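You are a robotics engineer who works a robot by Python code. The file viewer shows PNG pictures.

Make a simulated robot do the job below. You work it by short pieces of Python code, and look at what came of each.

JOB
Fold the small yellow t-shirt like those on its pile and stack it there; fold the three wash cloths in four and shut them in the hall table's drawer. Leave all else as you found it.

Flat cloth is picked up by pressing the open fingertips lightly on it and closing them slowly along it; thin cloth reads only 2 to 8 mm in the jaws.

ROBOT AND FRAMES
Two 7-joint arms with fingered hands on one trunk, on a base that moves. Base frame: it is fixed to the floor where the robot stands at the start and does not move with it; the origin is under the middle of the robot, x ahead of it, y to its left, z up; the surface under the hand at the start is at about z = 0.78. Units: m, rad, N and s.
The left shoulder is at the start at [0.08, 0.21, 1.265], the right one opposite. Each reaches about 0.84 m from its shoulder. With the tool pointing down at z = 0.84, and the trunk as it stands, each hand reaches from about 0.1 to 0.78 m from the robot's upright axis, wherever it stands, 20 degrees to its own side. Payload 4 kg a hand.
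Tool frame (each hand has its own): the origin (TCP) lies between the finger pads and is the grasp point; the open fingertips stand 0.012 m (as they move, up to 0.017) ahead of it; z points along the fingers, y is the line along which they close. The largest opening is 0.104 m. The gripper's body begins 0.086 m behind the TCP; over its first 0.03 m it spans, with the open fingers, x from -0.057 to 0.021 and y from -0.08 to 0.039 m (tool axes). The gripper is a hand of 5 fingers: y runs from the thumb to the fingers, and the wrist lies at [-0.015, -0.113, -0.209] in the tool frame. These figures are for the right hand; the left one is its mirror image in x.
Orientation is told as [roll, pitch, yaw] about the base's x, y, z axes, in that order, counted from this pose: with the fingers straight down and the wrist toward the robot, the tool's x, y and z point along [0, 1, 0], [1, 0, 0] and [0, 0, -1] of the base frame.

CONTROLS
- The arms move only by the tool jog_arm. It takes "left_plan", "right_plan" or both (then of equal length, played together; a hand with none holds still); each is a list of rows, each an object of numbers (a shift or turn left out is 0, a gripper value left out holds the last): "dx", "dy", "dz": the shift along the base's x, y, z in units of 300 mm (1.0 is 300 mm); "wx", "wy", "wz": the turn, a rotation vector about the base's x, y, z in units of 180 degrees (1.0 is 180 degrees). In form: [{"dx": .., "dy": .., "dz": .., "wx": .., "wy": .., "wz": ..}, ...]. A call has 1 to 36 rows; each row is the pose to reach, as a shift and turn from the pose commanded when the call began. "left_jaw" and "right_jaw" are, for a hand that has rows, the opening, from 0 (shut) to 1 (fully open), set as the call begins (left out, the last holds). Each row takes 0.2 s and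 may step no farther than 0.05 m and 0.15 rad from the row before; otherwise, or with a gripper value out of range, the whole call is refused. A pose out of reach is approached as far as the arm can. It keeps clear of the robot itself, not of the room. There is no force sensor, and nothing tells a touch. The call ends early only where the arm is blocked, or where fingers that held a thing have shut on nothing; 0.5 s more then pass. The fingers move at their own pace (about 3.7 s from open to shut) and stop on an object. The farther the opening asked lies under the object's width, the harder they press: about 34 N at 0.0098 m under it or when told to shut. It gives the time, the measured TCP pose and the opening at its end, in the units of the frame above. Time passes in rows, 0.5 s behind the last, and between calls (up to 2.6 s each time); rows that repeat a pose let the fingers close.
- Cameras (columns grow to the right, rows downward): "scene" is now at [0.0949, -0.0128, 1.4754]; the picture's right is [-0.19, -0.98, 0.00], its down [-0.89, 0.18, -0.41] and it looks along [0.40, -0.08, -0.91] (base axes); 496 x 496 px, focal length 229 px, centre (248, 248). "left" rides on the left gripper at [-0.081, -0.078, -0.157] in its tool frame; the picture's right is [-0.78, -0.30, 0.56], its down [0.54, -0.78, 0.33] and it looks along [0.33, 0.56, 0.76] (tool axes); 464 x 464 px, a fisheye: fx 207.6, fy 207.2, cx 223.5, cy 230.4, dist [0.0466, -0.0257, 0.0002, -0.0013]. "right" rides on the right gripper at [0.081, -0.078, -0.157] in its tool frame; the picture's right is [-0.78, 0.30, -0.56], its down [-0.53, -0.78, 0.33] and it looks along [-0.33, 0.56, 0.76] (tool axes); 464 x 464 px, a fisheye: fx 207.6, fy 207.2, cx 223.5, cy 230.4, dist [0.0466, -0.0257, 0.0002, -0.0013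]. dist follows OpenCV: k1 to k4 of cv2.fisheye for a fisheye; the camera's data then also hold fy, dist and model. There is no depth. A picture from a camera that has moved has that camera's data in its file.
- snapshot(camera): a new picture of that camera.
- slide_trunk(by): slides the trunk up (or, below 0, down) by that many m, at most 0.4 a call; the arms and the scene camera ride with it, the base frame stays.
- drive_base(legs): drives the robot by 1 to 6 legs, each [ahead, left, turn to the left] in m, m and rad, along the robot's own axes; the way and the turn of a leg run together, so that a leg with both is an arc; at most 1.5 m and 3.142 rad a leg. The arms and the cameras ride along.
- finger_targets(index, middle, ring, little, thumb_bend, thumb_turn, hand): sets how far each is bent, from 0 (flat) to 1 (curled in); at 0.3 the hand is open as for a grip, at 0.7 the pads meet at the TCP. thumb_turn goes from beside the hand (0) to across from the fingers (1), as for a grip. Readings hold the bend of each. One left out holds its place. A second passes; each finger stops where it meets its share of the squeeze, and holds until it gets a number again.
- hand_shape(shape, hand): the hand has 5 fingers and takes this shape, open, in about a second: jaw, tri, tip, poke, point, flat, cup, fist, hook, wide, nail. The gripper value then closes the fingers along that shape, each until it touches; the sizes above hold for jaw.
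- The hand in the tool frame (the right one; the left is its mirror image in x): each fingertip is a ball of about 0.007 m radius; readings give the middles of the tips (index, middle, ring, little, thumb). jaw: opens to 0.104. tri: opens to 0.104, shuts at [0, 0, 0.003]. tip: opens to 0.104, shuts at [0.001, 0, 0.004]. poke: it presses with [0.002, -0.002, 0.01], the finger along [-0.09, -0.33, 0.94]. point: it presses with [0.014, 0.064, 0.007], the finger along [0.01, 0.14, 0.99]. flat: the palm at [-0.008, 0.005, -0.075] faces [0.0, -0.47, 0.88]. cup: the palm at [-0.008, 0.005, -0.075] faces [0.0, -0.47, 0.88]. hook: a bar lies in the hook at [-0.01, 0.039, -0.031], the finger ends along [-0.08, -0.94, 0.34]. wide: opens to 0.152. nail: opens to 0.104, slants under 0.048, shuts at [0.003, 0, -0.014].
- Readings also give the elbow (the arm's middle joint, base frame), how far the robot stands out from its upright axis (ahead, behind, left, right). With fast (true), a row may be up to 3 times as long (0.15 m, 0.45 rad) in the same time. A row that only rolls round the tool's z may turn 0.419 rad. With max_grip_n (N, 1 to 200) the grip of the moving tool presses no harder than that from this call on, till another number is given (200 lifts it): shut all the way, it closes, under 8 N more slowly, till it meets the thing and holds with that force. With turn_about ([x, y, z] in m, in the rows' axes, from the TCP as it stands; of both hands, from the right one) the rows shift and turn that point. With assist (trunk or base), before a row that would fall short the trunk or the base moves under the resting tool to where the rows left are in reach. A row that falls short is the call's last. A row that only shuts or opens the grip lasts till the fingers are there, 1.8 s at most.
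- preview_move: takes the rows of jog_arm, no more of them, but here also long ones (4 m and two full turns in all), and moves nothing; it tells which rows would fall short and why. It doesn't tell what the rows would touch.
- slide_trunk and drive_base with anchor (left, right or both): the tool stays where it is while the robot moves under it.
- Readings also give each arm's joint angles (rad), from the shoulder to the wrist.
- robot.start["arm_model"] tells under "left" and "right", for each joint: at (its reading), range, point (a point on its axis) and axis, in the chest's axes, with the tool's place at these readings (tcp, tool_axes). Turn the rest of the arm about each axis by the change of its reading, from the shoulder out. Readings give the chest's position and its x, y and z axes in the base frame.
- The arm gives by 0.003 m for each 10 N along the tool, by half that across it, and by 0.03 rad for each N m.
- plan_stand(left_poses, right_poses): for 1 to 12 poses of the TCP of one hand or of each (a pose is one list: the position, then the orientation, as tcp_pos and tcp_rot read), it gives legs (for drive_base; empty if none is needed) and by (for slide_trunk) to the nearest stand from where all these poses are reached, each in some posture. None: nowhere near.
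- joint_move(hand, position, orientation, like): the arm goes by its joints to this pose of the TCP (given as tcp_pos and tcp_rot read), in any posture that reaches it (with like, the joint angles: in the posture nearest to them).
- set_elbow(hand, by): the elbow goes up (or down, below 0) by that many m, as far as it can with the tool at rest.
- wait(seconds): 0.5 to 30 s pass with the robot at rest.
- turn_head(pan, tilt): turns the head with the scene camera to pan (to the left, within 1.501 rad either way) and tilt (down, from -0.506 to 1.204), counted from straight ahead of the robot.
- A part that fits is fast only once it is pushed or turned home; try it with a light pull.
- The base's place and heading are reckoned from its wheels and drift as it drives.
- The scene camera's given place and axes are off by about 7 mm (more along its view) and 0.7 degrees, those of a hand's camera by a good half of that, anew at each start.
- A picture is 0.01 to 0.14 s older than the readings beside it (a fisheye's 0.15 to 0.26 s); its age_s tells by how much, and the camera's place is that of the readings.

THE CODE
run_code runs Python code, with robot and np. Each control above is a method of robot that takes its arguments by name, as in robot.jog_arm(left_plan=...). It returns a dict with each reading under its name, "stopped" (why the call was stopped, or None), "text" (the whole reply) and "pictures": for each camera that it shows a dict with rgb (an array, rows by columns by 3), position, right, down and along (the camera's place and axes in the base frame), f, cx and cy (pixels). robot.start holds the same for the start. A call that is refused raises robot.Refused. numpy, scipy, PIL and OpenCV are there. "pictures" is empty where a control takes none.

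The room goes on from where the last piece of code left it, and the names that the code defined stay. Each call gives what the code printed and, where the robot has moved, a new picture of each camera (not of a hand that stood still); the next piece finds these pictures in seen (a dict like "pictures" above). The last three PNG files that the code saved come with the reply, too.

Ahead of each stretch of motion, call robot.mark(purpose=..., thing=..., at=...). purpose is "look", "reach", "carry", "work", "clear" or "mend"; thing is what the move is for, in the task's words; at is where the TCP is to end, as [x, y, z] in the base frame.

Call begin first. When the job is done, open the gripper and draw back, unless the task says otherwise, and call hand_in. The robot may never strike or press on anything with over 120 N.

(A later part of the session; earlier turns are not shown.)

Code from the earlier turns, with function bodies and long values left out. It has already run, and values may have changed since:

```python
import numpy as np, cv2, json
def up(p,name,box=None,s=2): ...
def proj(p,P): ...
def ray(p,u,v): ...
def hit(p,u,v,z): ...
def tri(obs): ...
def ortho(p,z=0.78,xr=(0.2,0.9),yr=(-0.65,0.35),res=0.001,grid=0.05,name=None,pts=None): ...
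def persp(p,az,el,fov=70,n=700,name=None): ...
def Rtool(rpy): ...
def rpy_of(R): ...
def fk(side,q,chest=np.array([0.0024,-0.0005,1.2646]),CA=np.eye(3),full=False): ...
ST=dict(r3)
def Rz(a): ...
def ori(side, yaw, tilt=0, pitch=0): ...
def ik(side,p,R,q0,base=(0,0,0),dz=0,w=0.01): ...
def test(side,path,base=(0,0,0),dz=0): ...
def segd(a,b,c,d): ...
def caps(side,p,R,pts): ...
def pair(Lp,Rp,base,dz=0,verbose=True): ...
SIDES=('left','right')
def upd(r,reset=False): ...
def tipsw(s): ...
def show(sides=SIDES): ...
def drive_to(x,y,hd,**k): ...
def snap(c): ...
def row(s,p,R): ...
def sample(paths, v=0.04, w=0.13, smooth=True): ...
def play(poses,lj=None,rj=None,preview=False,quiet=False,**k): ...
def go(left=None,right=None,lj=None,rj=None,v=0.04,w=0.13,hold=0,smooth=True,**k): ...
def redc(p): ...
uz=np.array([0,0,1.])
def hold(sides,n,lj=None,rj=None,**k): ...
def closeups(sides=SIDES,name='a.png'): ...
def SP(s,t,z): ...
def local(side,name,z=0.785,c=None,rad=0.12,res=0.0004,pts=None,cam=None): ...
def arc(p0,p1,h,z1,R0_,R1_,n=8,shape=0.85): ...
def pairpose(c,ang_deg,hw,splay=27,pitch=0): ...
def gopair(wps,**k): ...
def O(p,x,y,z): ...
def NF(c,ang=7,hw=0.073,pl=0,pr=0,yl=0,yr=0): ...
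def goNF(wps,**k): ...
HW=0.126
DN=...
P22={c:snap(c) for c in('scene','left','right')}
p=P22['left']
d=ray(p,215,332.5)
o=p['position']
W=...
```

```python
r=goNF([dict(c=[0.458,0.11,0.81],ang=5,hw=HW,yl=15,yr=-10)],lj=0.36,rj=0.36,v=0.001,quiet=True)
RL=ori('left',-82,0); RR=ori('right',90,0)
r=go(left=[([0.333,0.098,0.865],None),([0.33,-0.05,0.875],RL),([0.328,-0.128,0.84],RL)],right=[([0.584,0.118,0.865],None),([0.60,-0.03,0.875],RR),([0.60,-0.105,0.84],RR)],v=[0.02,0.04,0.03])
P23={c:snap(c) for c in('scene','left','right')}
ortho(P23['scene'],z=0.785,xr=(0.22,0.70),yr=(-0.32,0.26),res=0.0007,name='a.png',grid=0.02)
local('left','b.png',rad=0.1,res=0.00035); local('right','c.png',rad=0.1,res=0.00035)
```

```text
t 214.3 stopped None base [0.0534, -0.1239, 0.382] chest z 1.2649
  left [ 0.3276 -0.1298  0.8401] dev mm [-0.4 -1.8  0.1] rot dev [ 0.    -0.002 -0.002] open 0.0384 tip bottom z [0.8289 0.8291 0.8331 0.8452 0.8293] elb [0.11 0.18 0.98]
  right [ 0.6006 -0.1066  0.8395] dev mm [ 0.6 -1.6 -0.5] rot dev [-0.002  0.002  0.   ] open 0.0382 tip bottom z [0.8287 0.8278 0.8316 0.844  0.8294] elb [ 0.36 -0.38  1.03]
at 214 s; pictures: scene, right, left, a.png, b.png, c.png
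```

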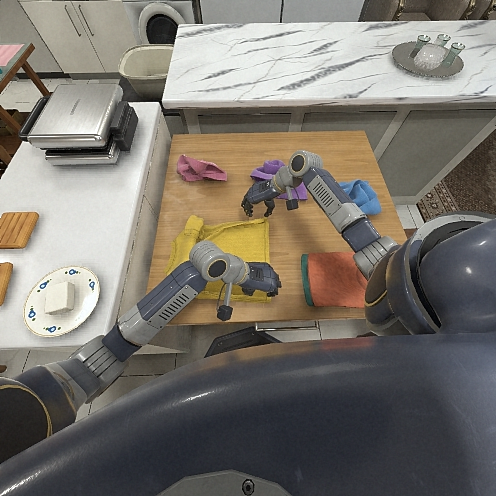

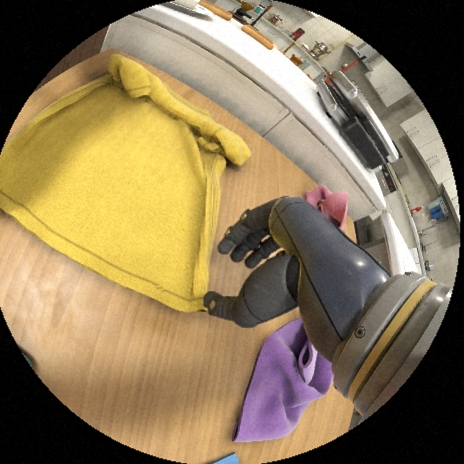

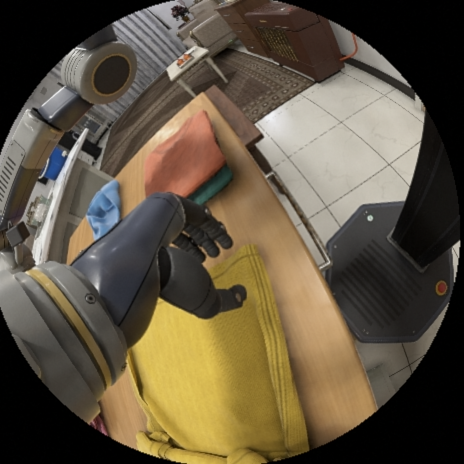

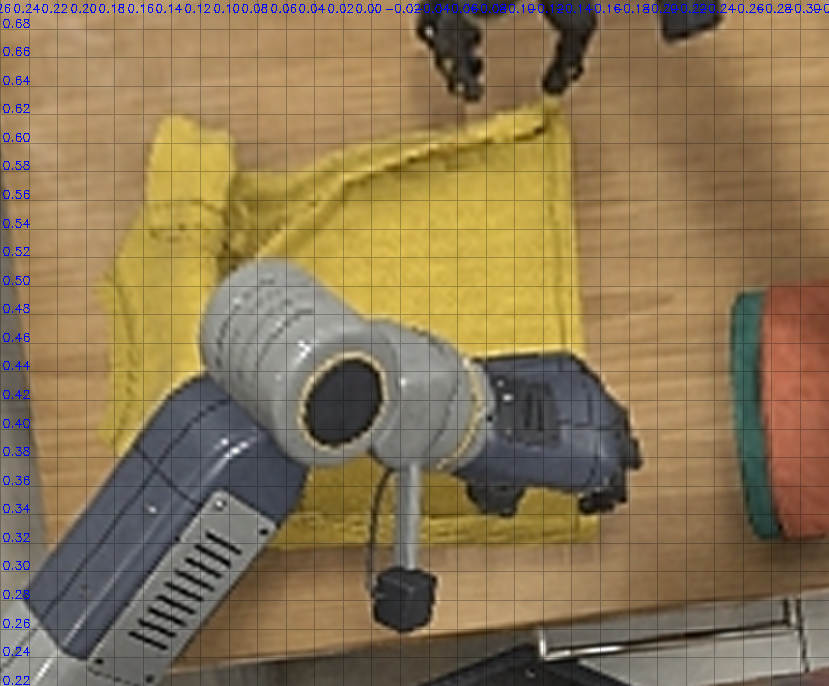

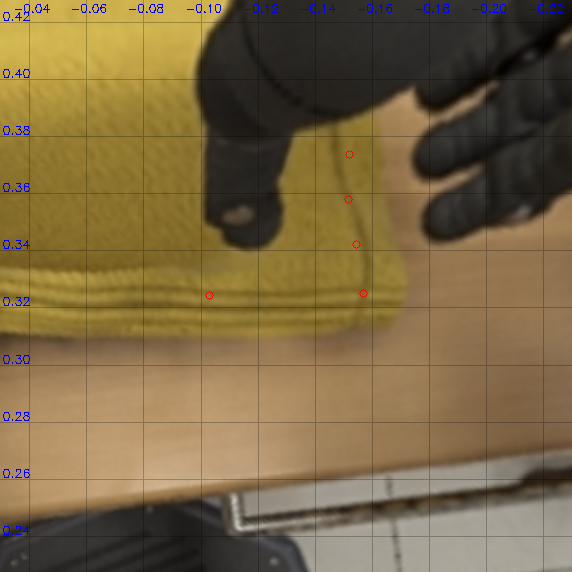

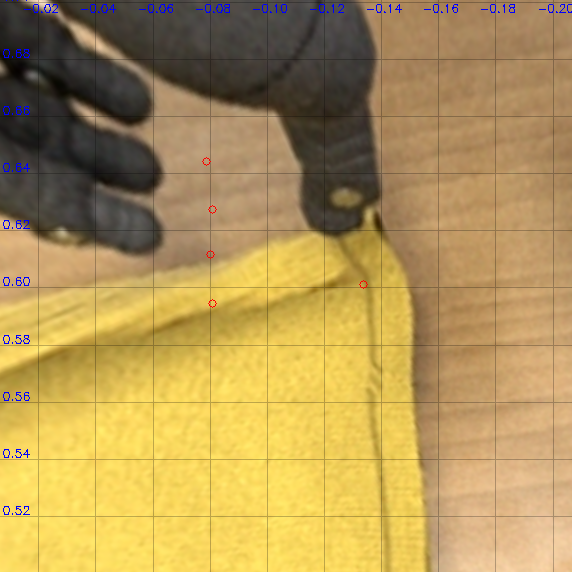

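```python
RL=ori('left',-88,0); RR=ori('right',100,0)
gL=np.array([0.323,-0.136,0.7905]); gR=np.array([0.603,-0.112,0.7905])
r=go(left=[(gL+0.018*uz,RL),(gL,RL)],right=[(gR+0.018*uz,RR),(gR,RR)],v=[0.02,0.008],quiet=True)
r=hold(SIDES,2,0,0); closeups()
for s in SIDES: print(ST[s+'_fingertips'])
dv5=Rz(-85)@np.array([1.,0,0])
r=go(left=[(gL+0.014*uz,RL),(gL+0.02*uz+0.10*dv5,RL)],right=[(gR+0.014*uz,RR),(gR+0.02*uz+0.10*dv5,RR)],v=[0.008,0.014])
P24={c:snap(c) for c in('scene','left','right')}
ortho(P24['scene'],z=0.785,xr=(0.22,0.70),yr=(-0.32,0.26),res=0.0007,name='b.png',grid=0.02)
ortho(P24['right'],z=0.785,xr=(0.22,0.70),yr=(-0.32,0.26),res=0.0007,name='c.png',grid=0.02)
```

```text
t 218.5 stopped None base [0.0534, -0.1239, 0.382] chest z 1.265
  left [ 0.3235 -0.1382  0.7938] dev mm [ 0.5 -2.2  3.3] rot dev [-0.002 -0.004  0.002] open 0.0 tip bottom z [0.7823 0.7837 0.7862 0.7991 0.7833] elb [0.11 0.18 0.98]
  right [ 0.6042 -0.1132  0.7944] dev mm [ 1.2 -1.2  3.9] rot dev [ 0.005 -0.002 -0.003] open 0.0 tip bottom z [0.7822 0.7874 0.788  0.7991 0.7854] elb [ 0.38 -0.37  1.03]
[[-0.007, 0.0038, 0.0045], [0.0083, 0.0047, 0.0031], [0.0265, 0.0, 0.0007], [0.0423, 0.0012, -0.0121], [0.0001, -0.0084, 0.0035]]
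[[0.0066, 0.0102, 0.0052], [-0.0103, -0.0043, 0.0], [-0.0266, 0.0, -0.0005], [-0.0418, 0.0017, -0.0116], [-0.0002, -0.0006, 0.002]]
t 221.1 stopped None base [0.0534, -0.1239, 0.382] chest z 1.2651
  left [ 0.3315 -0.2372  0.8106] dev mm [-0.2 -1.6  0.1] rot dev [0.002 0.002 0.002] open 0.0 tip bottom z [0.7987 0.798  0.8028 0.8156 0.8001] elb [0.2  0.14 1.01]
  right [ 0.6126 -0.2126  0.8104] dev mm [ 0.9 -1.  -0.1] rot dev [ 0.    -0.002 -0.001] open 0.0 tip bottom z [0.7982 0.8028 0.804  0.8151 0.8025] elb [ 0.36 -0.41  1.04]
at 221 s; pictures: scene, right, left, a.png, b.png, c.png
```

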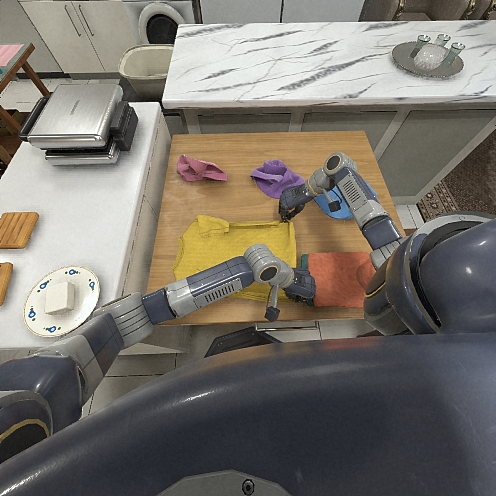

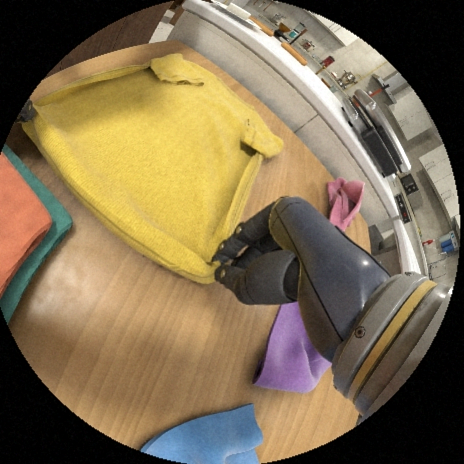

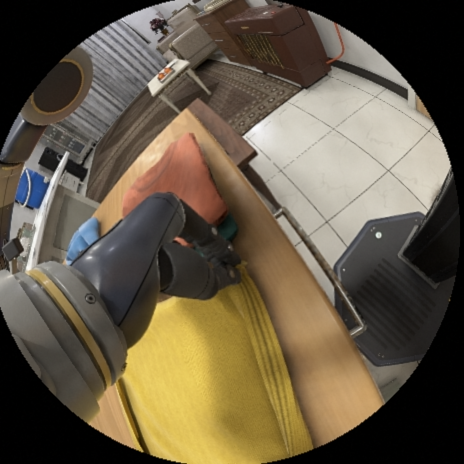

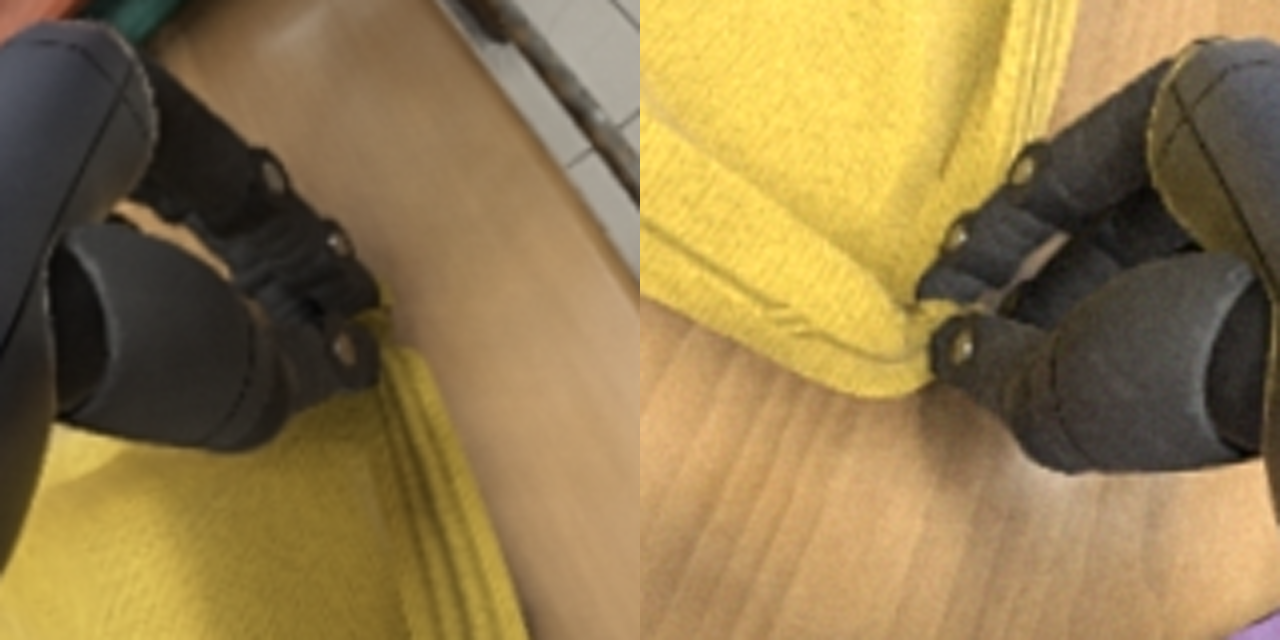

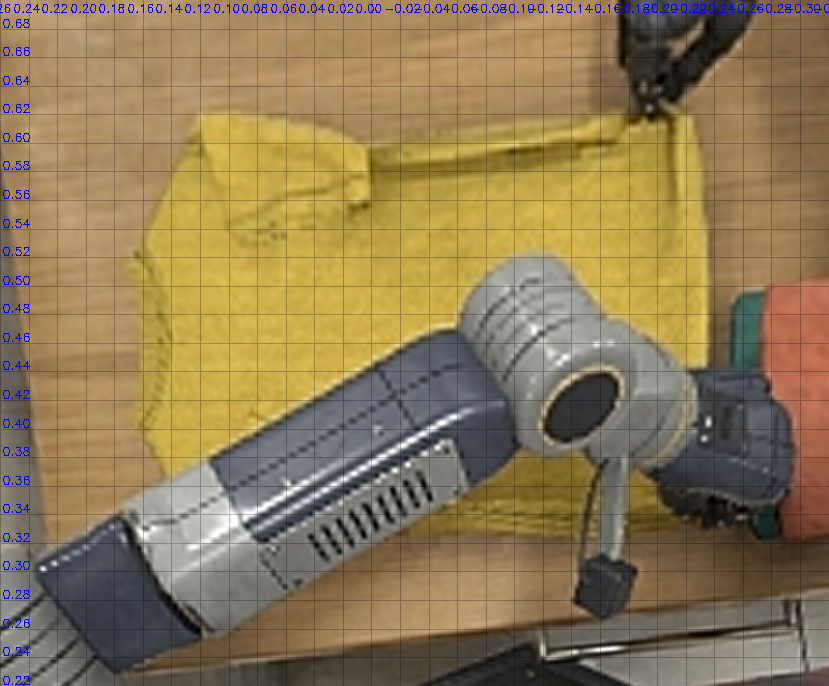

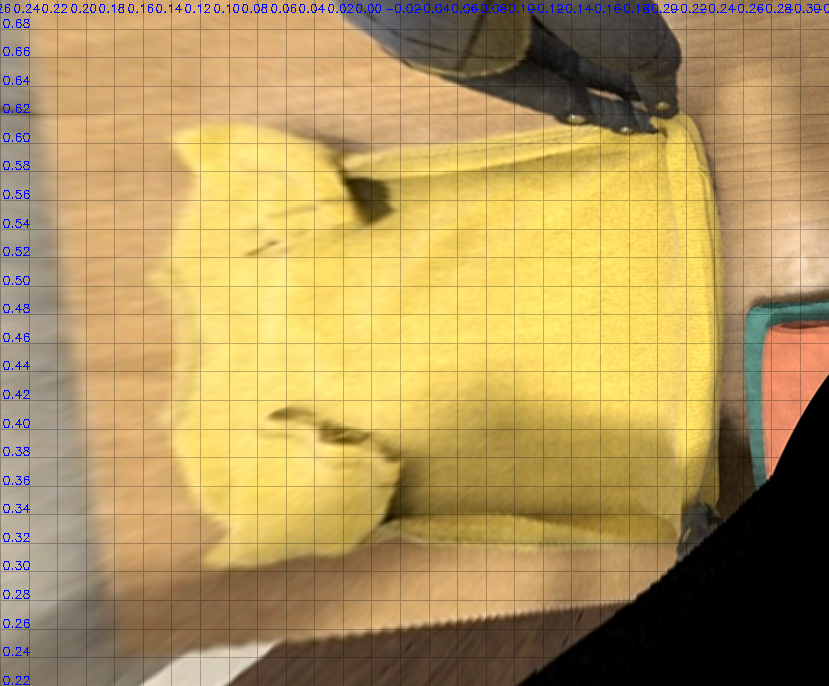

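```python
robot.mark(purpose="work",thing="small yellow t-shirt",at=[0.443,-0.213,0.806])
r=go(left=[([0.342,-0.230,0.835],RL),([0.385,-0.222,0.85],RL),([0.425,-0.215,0.83],RL),([0.443,-0.214,0.806],RL)],v=0.014,quiet=True)
up(snap('left'),'a.png',(110,130,370,430),3)
r=go(left=[([0.445,-0.216,0.808],RL)],lj=0.3,v=0.0006,quiet=True)
RL=ori('left',-5,0)
r=go(left=[([0.446,-0.215,0.855],None),([0.41,-0.05,0.885],ori('left',-40,0)),([0.385,0.035,0.845],RL)],v=[0.02,0.035,0.03])
P25={c:snap(c) for c in('scene','left','right')}
ortho(P25['left'],z=0.79,xr=(0.26,0.66),yr=(-0.28,0.2),res=0.0005,name='b.png',grid=0.02,pts=tipsw('left'))
ortho(P25['right'],z=0.79,xr=(0.26,0.66),yr=(-0.28,0.2),res=0.0005,name='c.png',grid=0.02,pts=tipsw('left'))
```

```text
t 229.8 stopped None base [0.0534, -0.1239, 0.382] chest z 1.265
  left [0.3848 0.0347 0.8443] dev mm [-0.2 -0.3 -0.7] rot dev [-0.002  0.002 -0.006] open 0.0336 tip bottom z [0.8332 0.8337 0.8369 0.8493 0.8351] elb [-0.02  0.01  0.99]
at 230 s; pictures: scene, left, a.png, b.png, c.png
```

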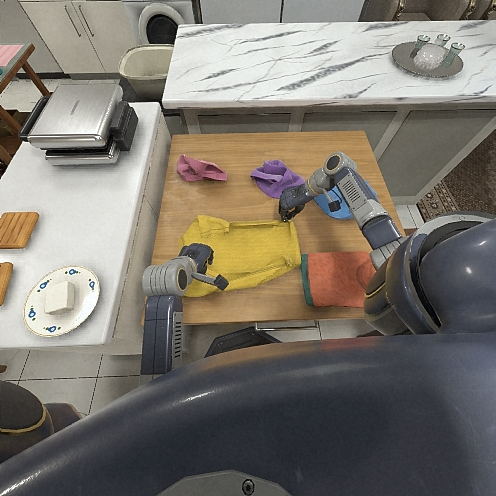

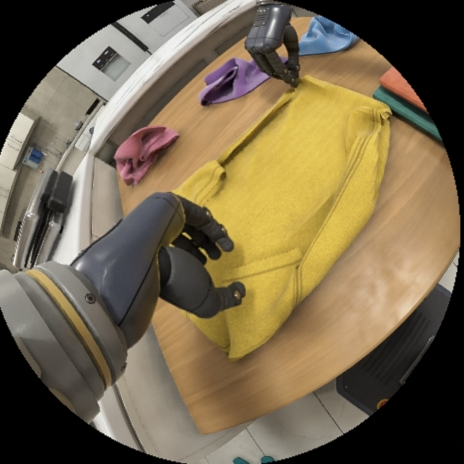

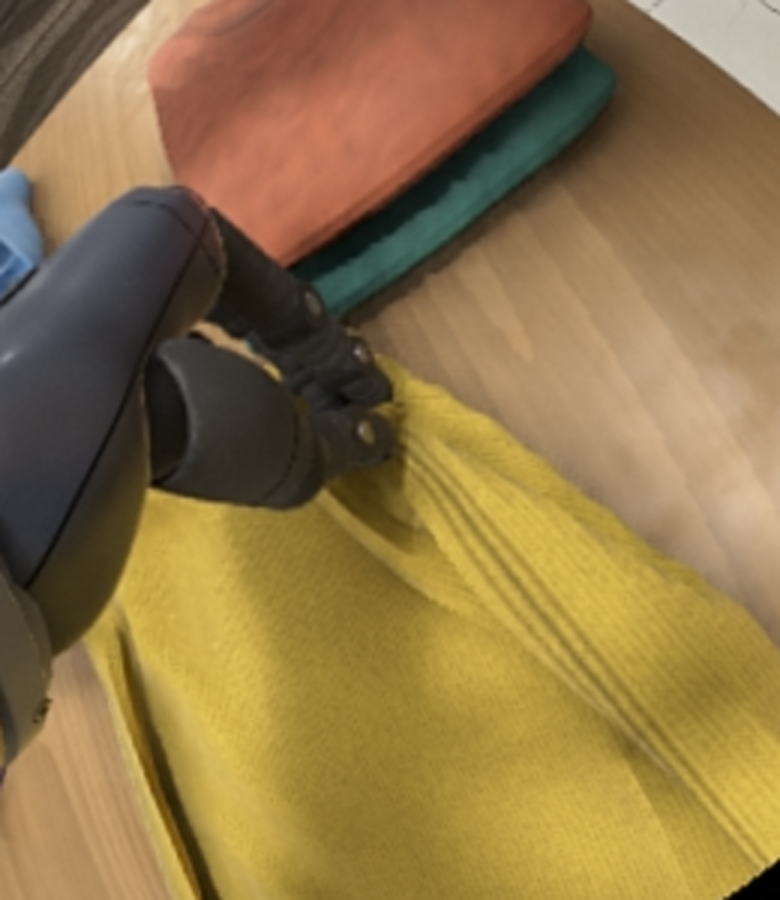

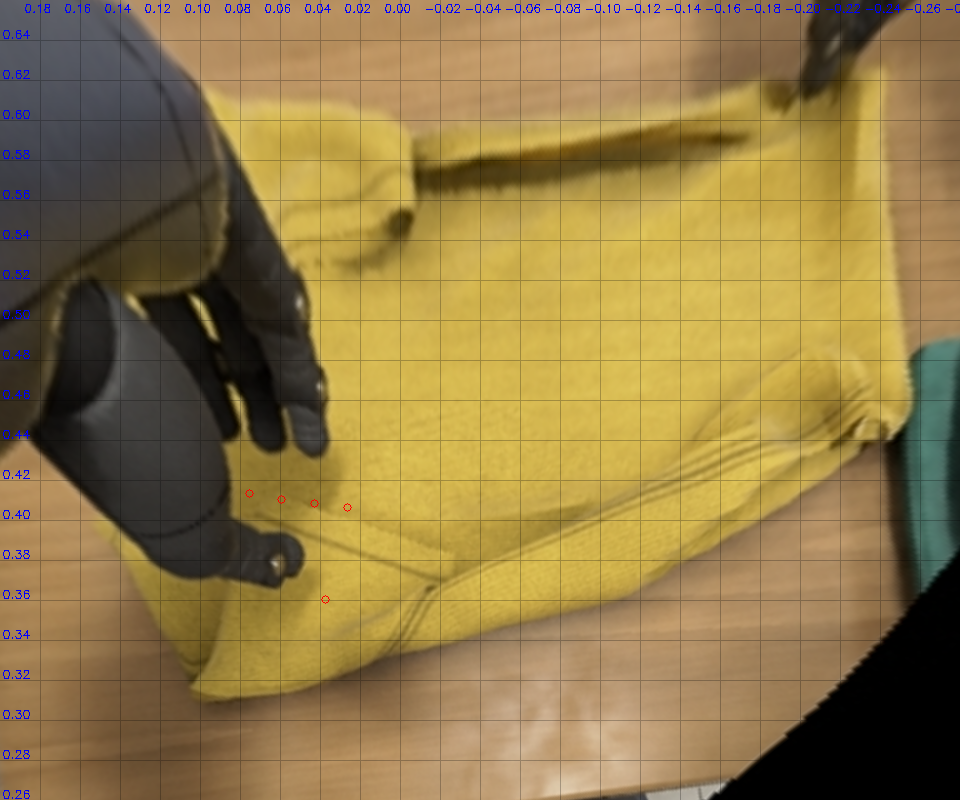

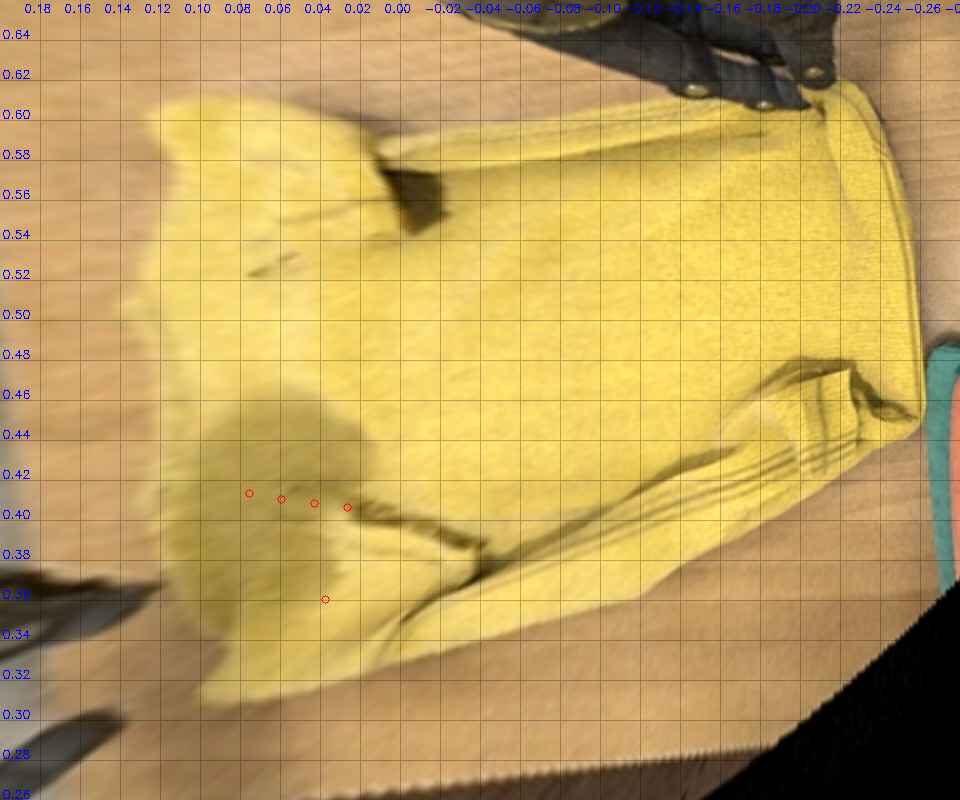

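```python
r=go(right=[([0.612,-0.214,0.804],RR)],rj=0.3,v=0.0012,quiet=True)
RL=ori('left',-20,0); RR=ori('right',22,12)
gL=np.array([0.393,0.028,0.7975]); gR=np.array([0.446,-0.205,0.80])
robot.mark(purpose="reach",thing="small yellow t-shirt",at=list(gR))
r=go(left=[([0.385,0.035,0.845],None),(gL+0.04*uz,RL),(gL+0.025*uz,RL)],right=[([0.612,-0.214,0.85],None),([0.50,-0.21,0.88],ori('right',40,8)),(gR+0.035*uz,RR)],v=[0.02,0.035,0.025])
local('left','a.png',z=0.792,rad=0.09,res=0.0003); local('right','b.png',z=0.797,rad=0.09,res=0.0003)
ortho(snap('left'),z=0.797,xr=(0.356,0.536),yr=(-0.295,-0.115),res=0.0003,name='c.png',grid=0.02,pts=tipsw('right'))
```

```text
t 234.7 stopped None base [0.0534, -0.1239, 0.382] chest z 1.2653
  left [0.393  0.0279 0.822 ] dev mm [ 0.  -0.1 -0.5] rot dev [0.001 0.002 0.   ] open 0.0336 tip bottom z [0.8109 0.8115 0.8147 0.8271 0.8128] elb [-0.    0.04  0.98]
  right [ 0.4463 -0.2057  0.8346] dev mm [ 0.3 -0.7 -0.4] rot dev [0.001 0.001 0.003] open 0.0324 tip bottom z [0.8223 0.8254 0.8331 0.8478 0.8245] elb [ 0.06 -0.1   1.08]
at 235 s; pictures: scene, right, left, a.png, b.png, c.png
```

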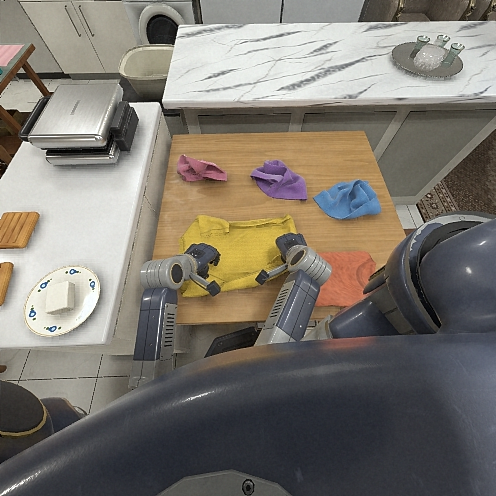

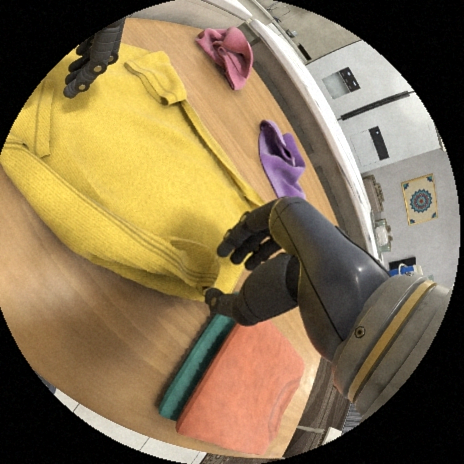

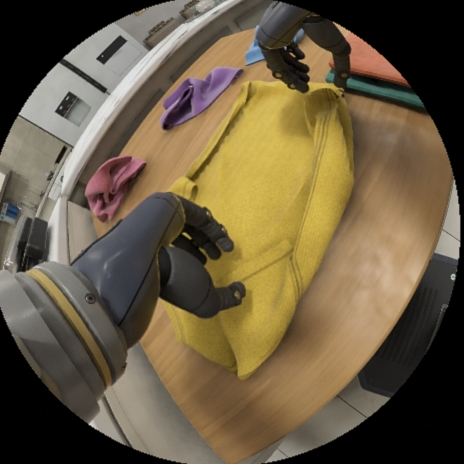

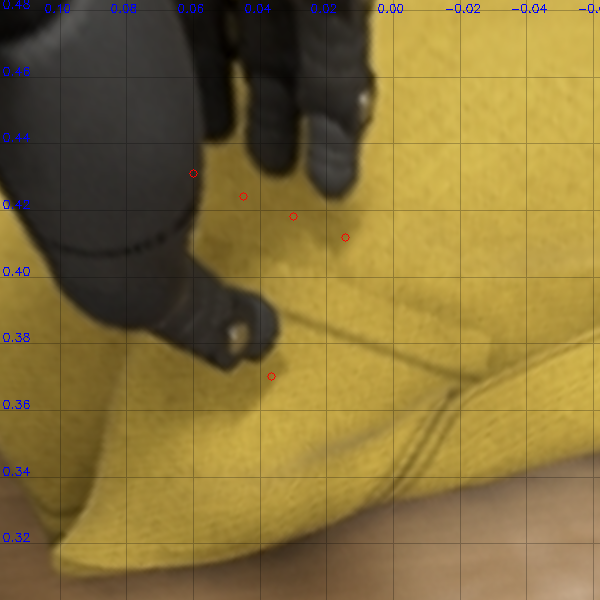

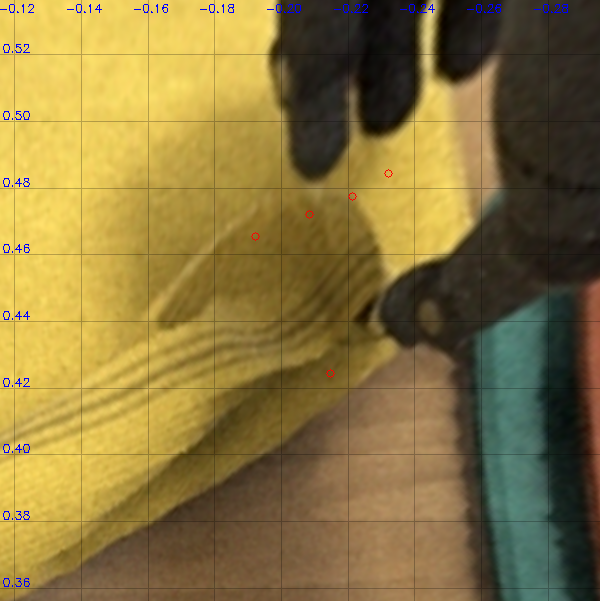

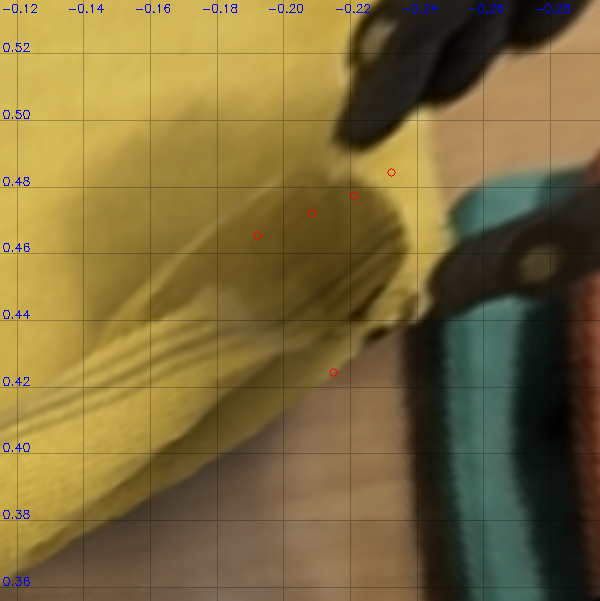

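```python
gR=np.array([0.446,-0.205,0.8025]); gL=np.array([0.392,0.028,0.7975])
r=go(left=[(gL,RL)],right=[(gR,RR)],v=0.008)
r=hold(SIDES,2,0,0); closeups()
for s in SIDES: print(ST[s+'_fingertips'])
RR2=ori('right',30,12)
outL=[(gL+0.02*uz,RL),(gL+0.025*uz,RL),(gL+0.025*uz,RL)]; outR=[(gR+0.025*uz,RR),([0.385,-0.222,0.845],RR2),([0.318,-0.232,0.815],RR2)]
r=go(left=outL,right=outR,preview=True)
```

```text
t 236.9 stopped None base [0.0534, -0.1238, 0.382] chest z 1.2653
  left [0.3917 0.0275 0.7977] dev mm [-0.3 -0.5  0.2] rot dev [0.001 0.002 0.   ] open 0.0336 tip bottom z [0.7866 0.7872 0.7904 0.8028 0.7885] elb [-0.01  0.04  0.98]
  right [ 0.4463 -0.2058  0.8028] dev mm [ 0.3 -0.8  0.3] rot dev [0.001 0.001 0.003] open 0.0324 tip bottom z [0.7905 0.7936 0.8013 0.816  0.7927] elb [ 0.06 -0.11  1.07]
t 240.1 stopped None base [0.0534, -0.1238, 0.382] chest z 1.2653
  left [0.3925 0.0273 0.7973] dev mm [ 0.5 -0.7 -0.2] rot dev [0.001 0.002 0.   ] open 0.0 tip bottom z [0.7862 0.7885 0.7896 0.8026 0.792 ] elb [-0.01  0.04  0.98]
  right [ 0.4463 -0.2064  0.8026] dev mm [ 0.3 -1.4  0.1] rot dev [ 0.002 -0.001  0.003] open 0.0 tip bottom z [0.79   0.7937 0.8002 0.8161 0.7907] elb [ 0.06 -0.11  1.07]
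[[-0.0083, 0.0003, 0.0041], [0.0107, -0.0029, 0.0018], [0.0265, -0.0016, 0.0007], [0.0431, 0.0023, -0.0123], [0.0006, 0.0069, -0.0017]]
[[0.0072, 0.0036, 0.0042], [-0.0098, 0.0007, 0.004], [-0.0281, -0.0008, 0.0012], [-0.0438, 0.0013, -0.0117], [0.0007, -0.0087, 0.0048]]
5 rows: every row is in reach
left fingertips at the last pose, as now bent (base frame): [[0.39, 0.019, 0.818], [0.393, 0.039, 0.82], [0.4, 0.053, 0.822], [0.409, 0.067, 0.834], [0.399, 0.026, 0.823]]
right fingertips at the last pose, as now bent (base frame): [[0.319, -0.226, 0.809], [0.324, -0.243, 0.813], [0.331, -0.258, 0.82], [0.34, -0.267, 0.835], [0.311, -0.238, 0.811]]
at 240 s; pictures: scene, right, left, a.png
```

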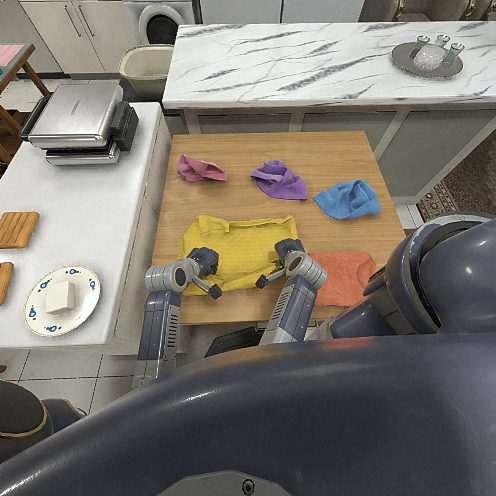

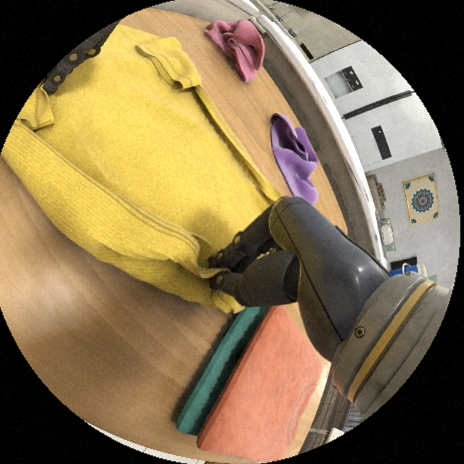

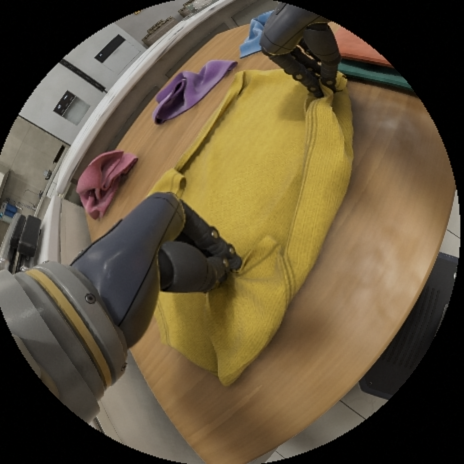

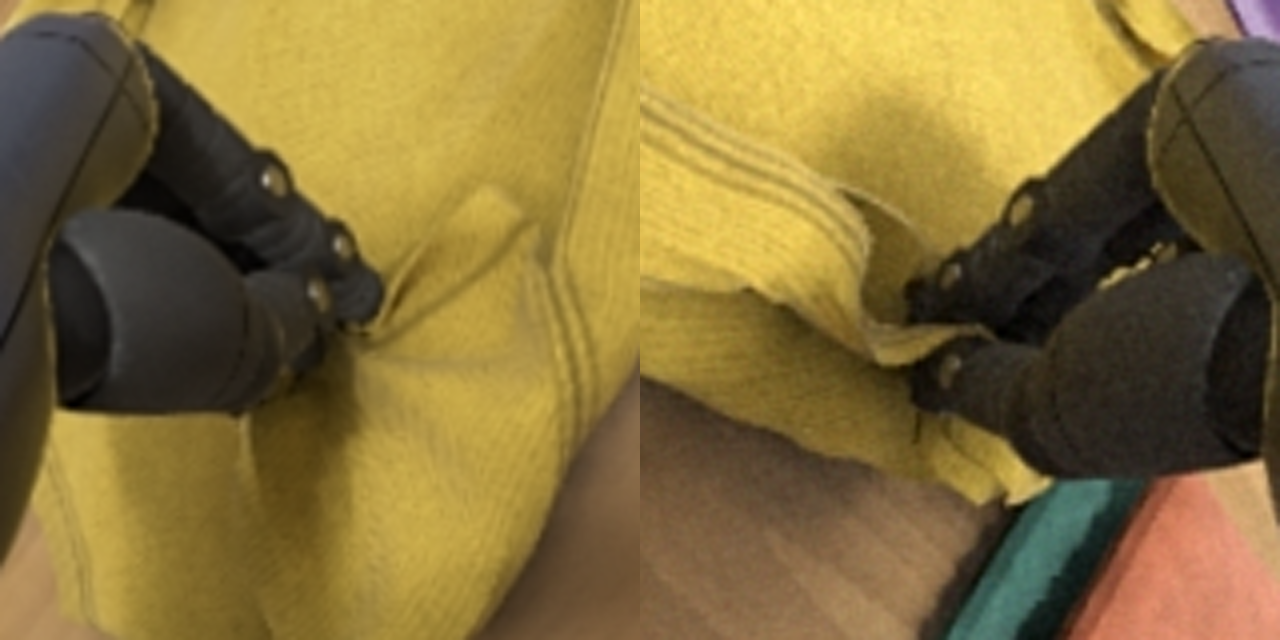

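```python
robot.mark(purpose="work",thing="small yellow t-shirt",at=[0.318,-0.232,0.815])
r=go(left=outL,right=outR,v=[0.01,0.018,0.018])
P26={c:snap(c) for c in('scene','left','right')}
ortho(P26['left'],z=0.788,xr=(0.26,0.66),yr=(-0.28,0.2),res=0.0005,name='a.png',grid=0.02,pts=tipsw('left'))
ortho(P26['right'],z=0.788,xr=(0.26,0.66),yr=(-0.28,0.2),res=0.0005,name='b.png',grid=0.02,pts=tipsw('right'))
```

```text
t 243.4 stopped None base [0.0534, -0.1239, 0.382] chest z 1.2652
  left [0.3919 0.0274 0.8225] dev mm [-0.1 -0.6  0. ] rot dev [0.001 0.002 0.   ] open 0.0 tip bottom z [0.8113 0.8136 0.8155 0.8276 0.8198] elb [-0.    0.05  0.98]
  right [ 0.3183 -0.2337  0.8148] dev mm [ 0.3 -1.7 -0.2] rot dev [-0.002  0.004  0.   ] open 0.0 tip bottom z [0.802  0.8059 0.814  0.8283 0.8041] elb [ 0.03 -0.07  1.16]
at 243 s; pictures: scene, right, left, a.png, b.png
```

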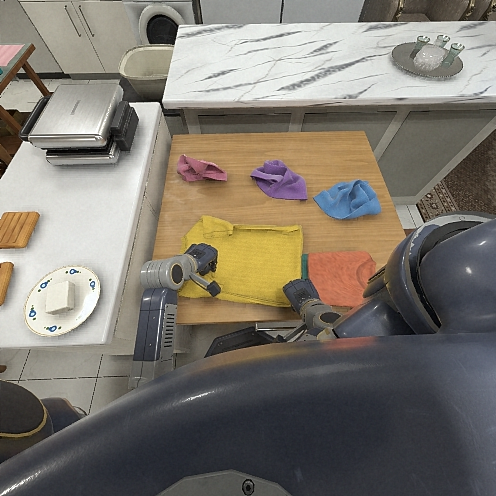

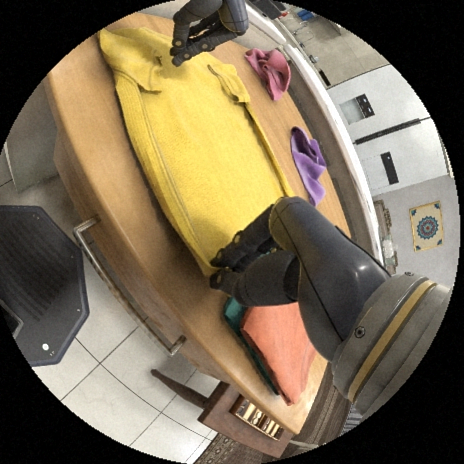

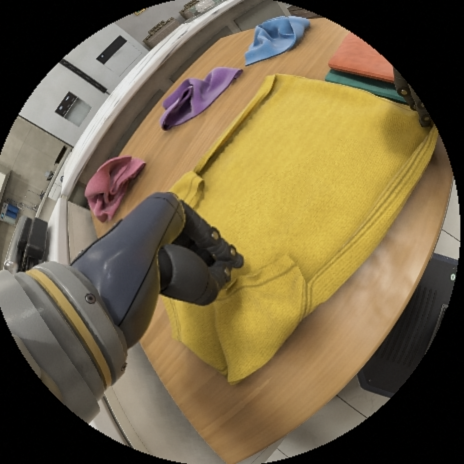

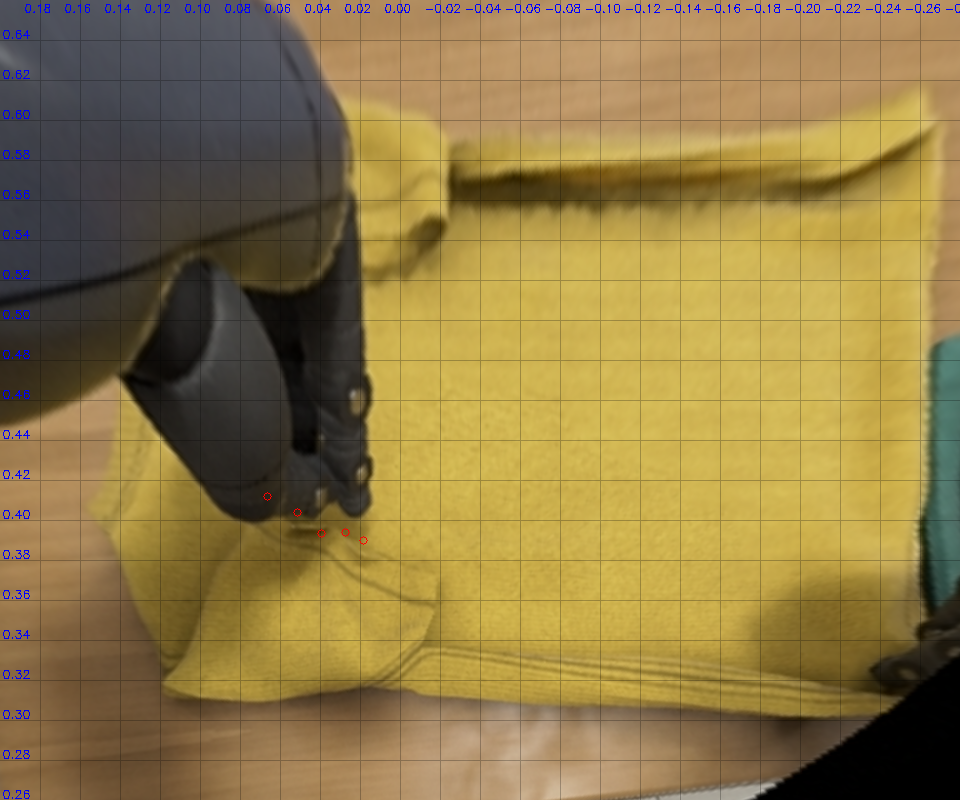

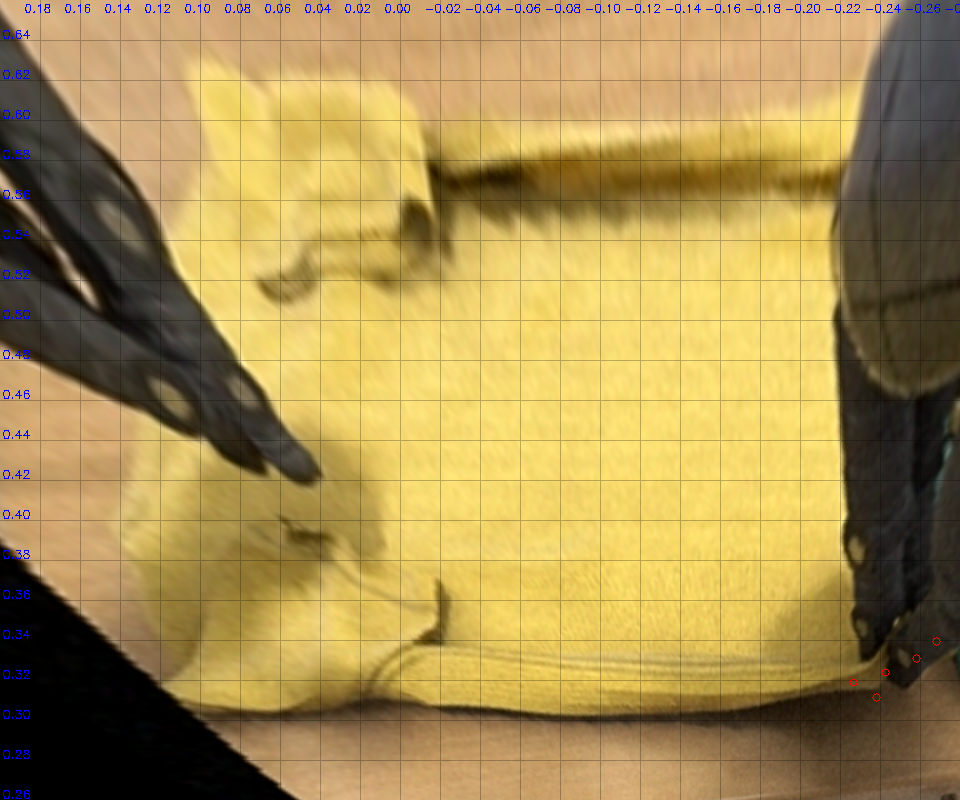

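```python
robot.mark(purpose="mend",thing="small yellow t-shirt",at=[0.378,0.047,0.795])
RL=ori('left',-20,0,5); gL=np.array([0.378,0.047,0.7945])
r=go(left=[(gL+0.025*uz,RL)],lj=0.35,v=0.004,quiet=True)
r=go(left=[(gL,RL)],v=0.008)
r=hold(['left'],2,lj=0); print(ST['left_fingertips'])
r=go(left=[(gL+0.03*uz+[0.006,0,0],RL)],v=0.01)
up(snap('left'),'a.png',(150,190,350,390),4.5); up(snap('right'),'b.png',(80,0,260,150),5)
```

```text
t 246.4 stopped None base [0.0534, -0.1239, 0.382] chest z 1.2653
  left [0.3772 0.0465 0.7962] dev mm [-0.8 -0.5  1.7] rot dev [ 0.002 -0.     0.   ] open 0.0386 tip bottom z [0.7878 0.7873 0.7911 0.8046 0.7847] elb [-0.02  0.    0.99]
t 247.5 stopped None base [0.0534, -0.1238, 0.382] chest z 1.2653
  left [0.3777 0.0461 0.7951] dev mm [-0.3 -0.9  0.6] rot dev [-0.001 -0.002  0.   ] open 0.013 tip bottom z [0.7856 0.7866 0.7886 0.8019 0.7914] elb [-0.02  0.    0.99]
[[-0.0082, 0.0129, 0.0037], [0.0099, 0.0136, 0.0027], [0.0269, 0.0108, 0.0005], [0.0427, 0.0114, -0.0128], [-0.0017, 0.0019, -0.0031]]
t 248.9 stopped None base [0.0534, -0.1238, 0.382] chest z 1.2652
  left [0.3837 0.0466 0.8248] dev mm [-0.3 -0.4  0.3] rot dev [-0.001 -0.002  0.   ] open 0.0036 tip bottom z [0.8133 0.8152 0.8183 0.8313 0.8205] elb [-0.02  0.02  0.99]
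at 250 s; pictures: scene, left, a.png, b.png
```

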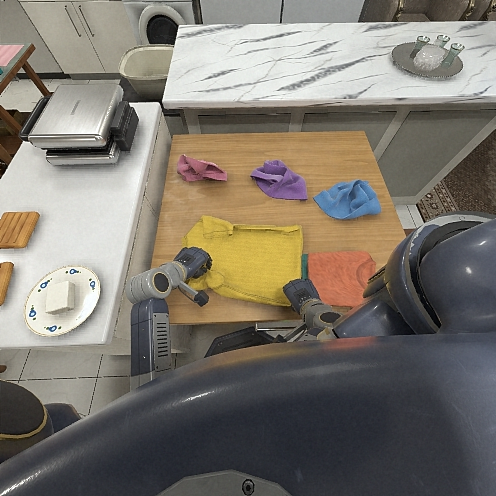

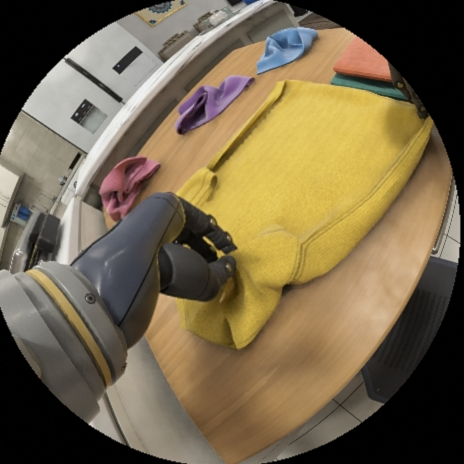

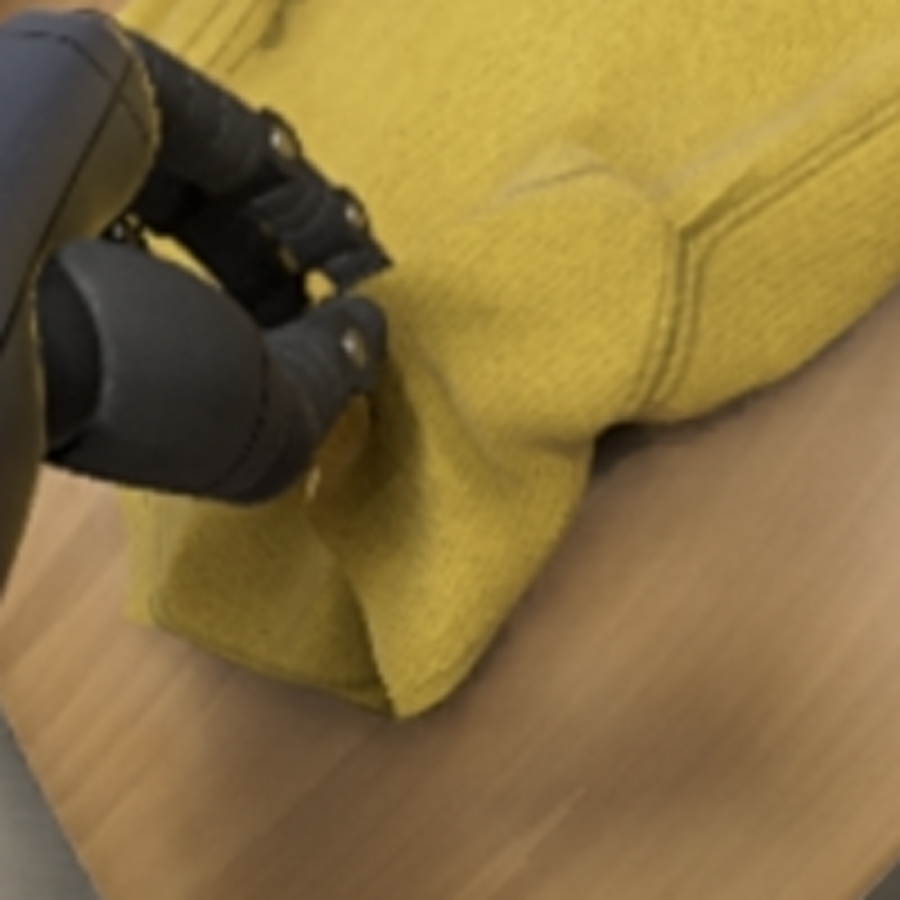

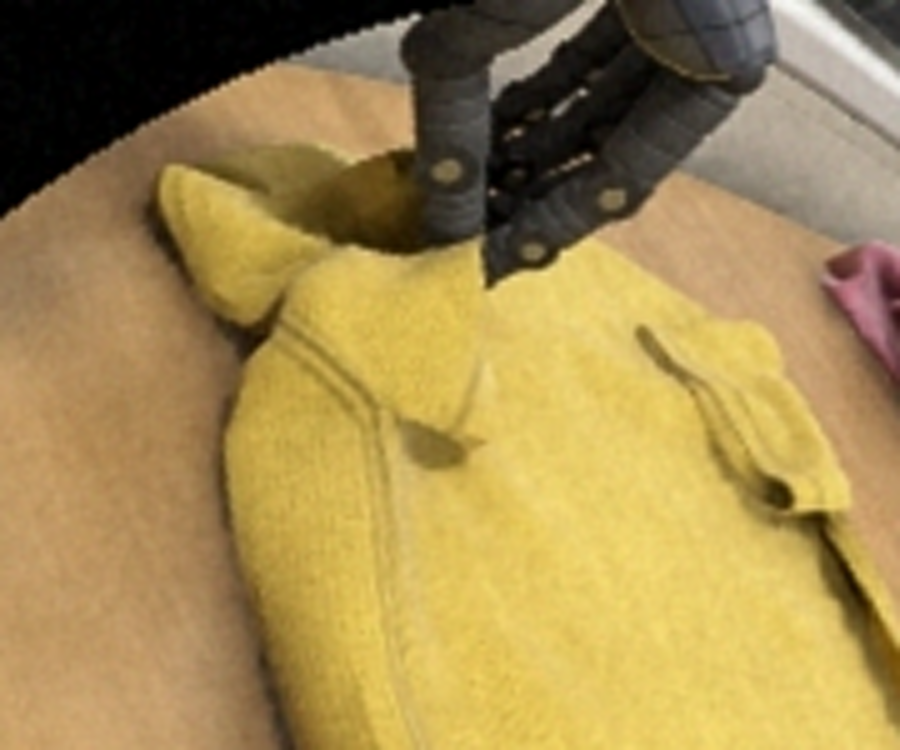

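```python
robot.mark(purpose="work",thing="small yellow t-shirt",at=[0.425,-0.234,0.806])
r=go(left=[([0.405,0.048,0.85],RL),([0.455,0.049,0.845],RL),([0.492,0.05,0.812],RL)],right=[([0.348,-0.236,0.848],RR2),([0.392,-0.236,0.84],RR2),([0.425,-0.235,0.806],RR2)],v=0.013)
P27={c:snap(c) for c in('scene','left','right')}
for c,n in zip(('scene','left','right'),'abc'): ortho(P27[c],z=0.788,xr=(0.26,0.66),yr=(-0.30,0.2),res=0.00055,name=n+'.png',grid=0.02)
```

```text
t 253.0 stopped None base [0.0534, -0.1238, 0.382] chest z 1.2655
  left [0.492  0.0496 0.8122] dev mm [ 0.  -0.4  0.2] rot dev [-0.001 -0.002  0.   ] open 0.0 tip bottom z [0.7999 0.8027 0.8049 0.819  0.8069] elb [0.08 0.17 0.97]
  right [ 0.4256 -0.2368  0.8054] dev mm [ 0.6 -1.8 -0.6] rot dev [-0.    -0.003  0.   ] open 0.0 tip bottom z [0.7926 0.7965 0.8046 0.819  0.7946] elb [ 0.1  -0.07  1.09]
at 254 s; pictures: scene, right, left, a.png, b.png, c.png
```

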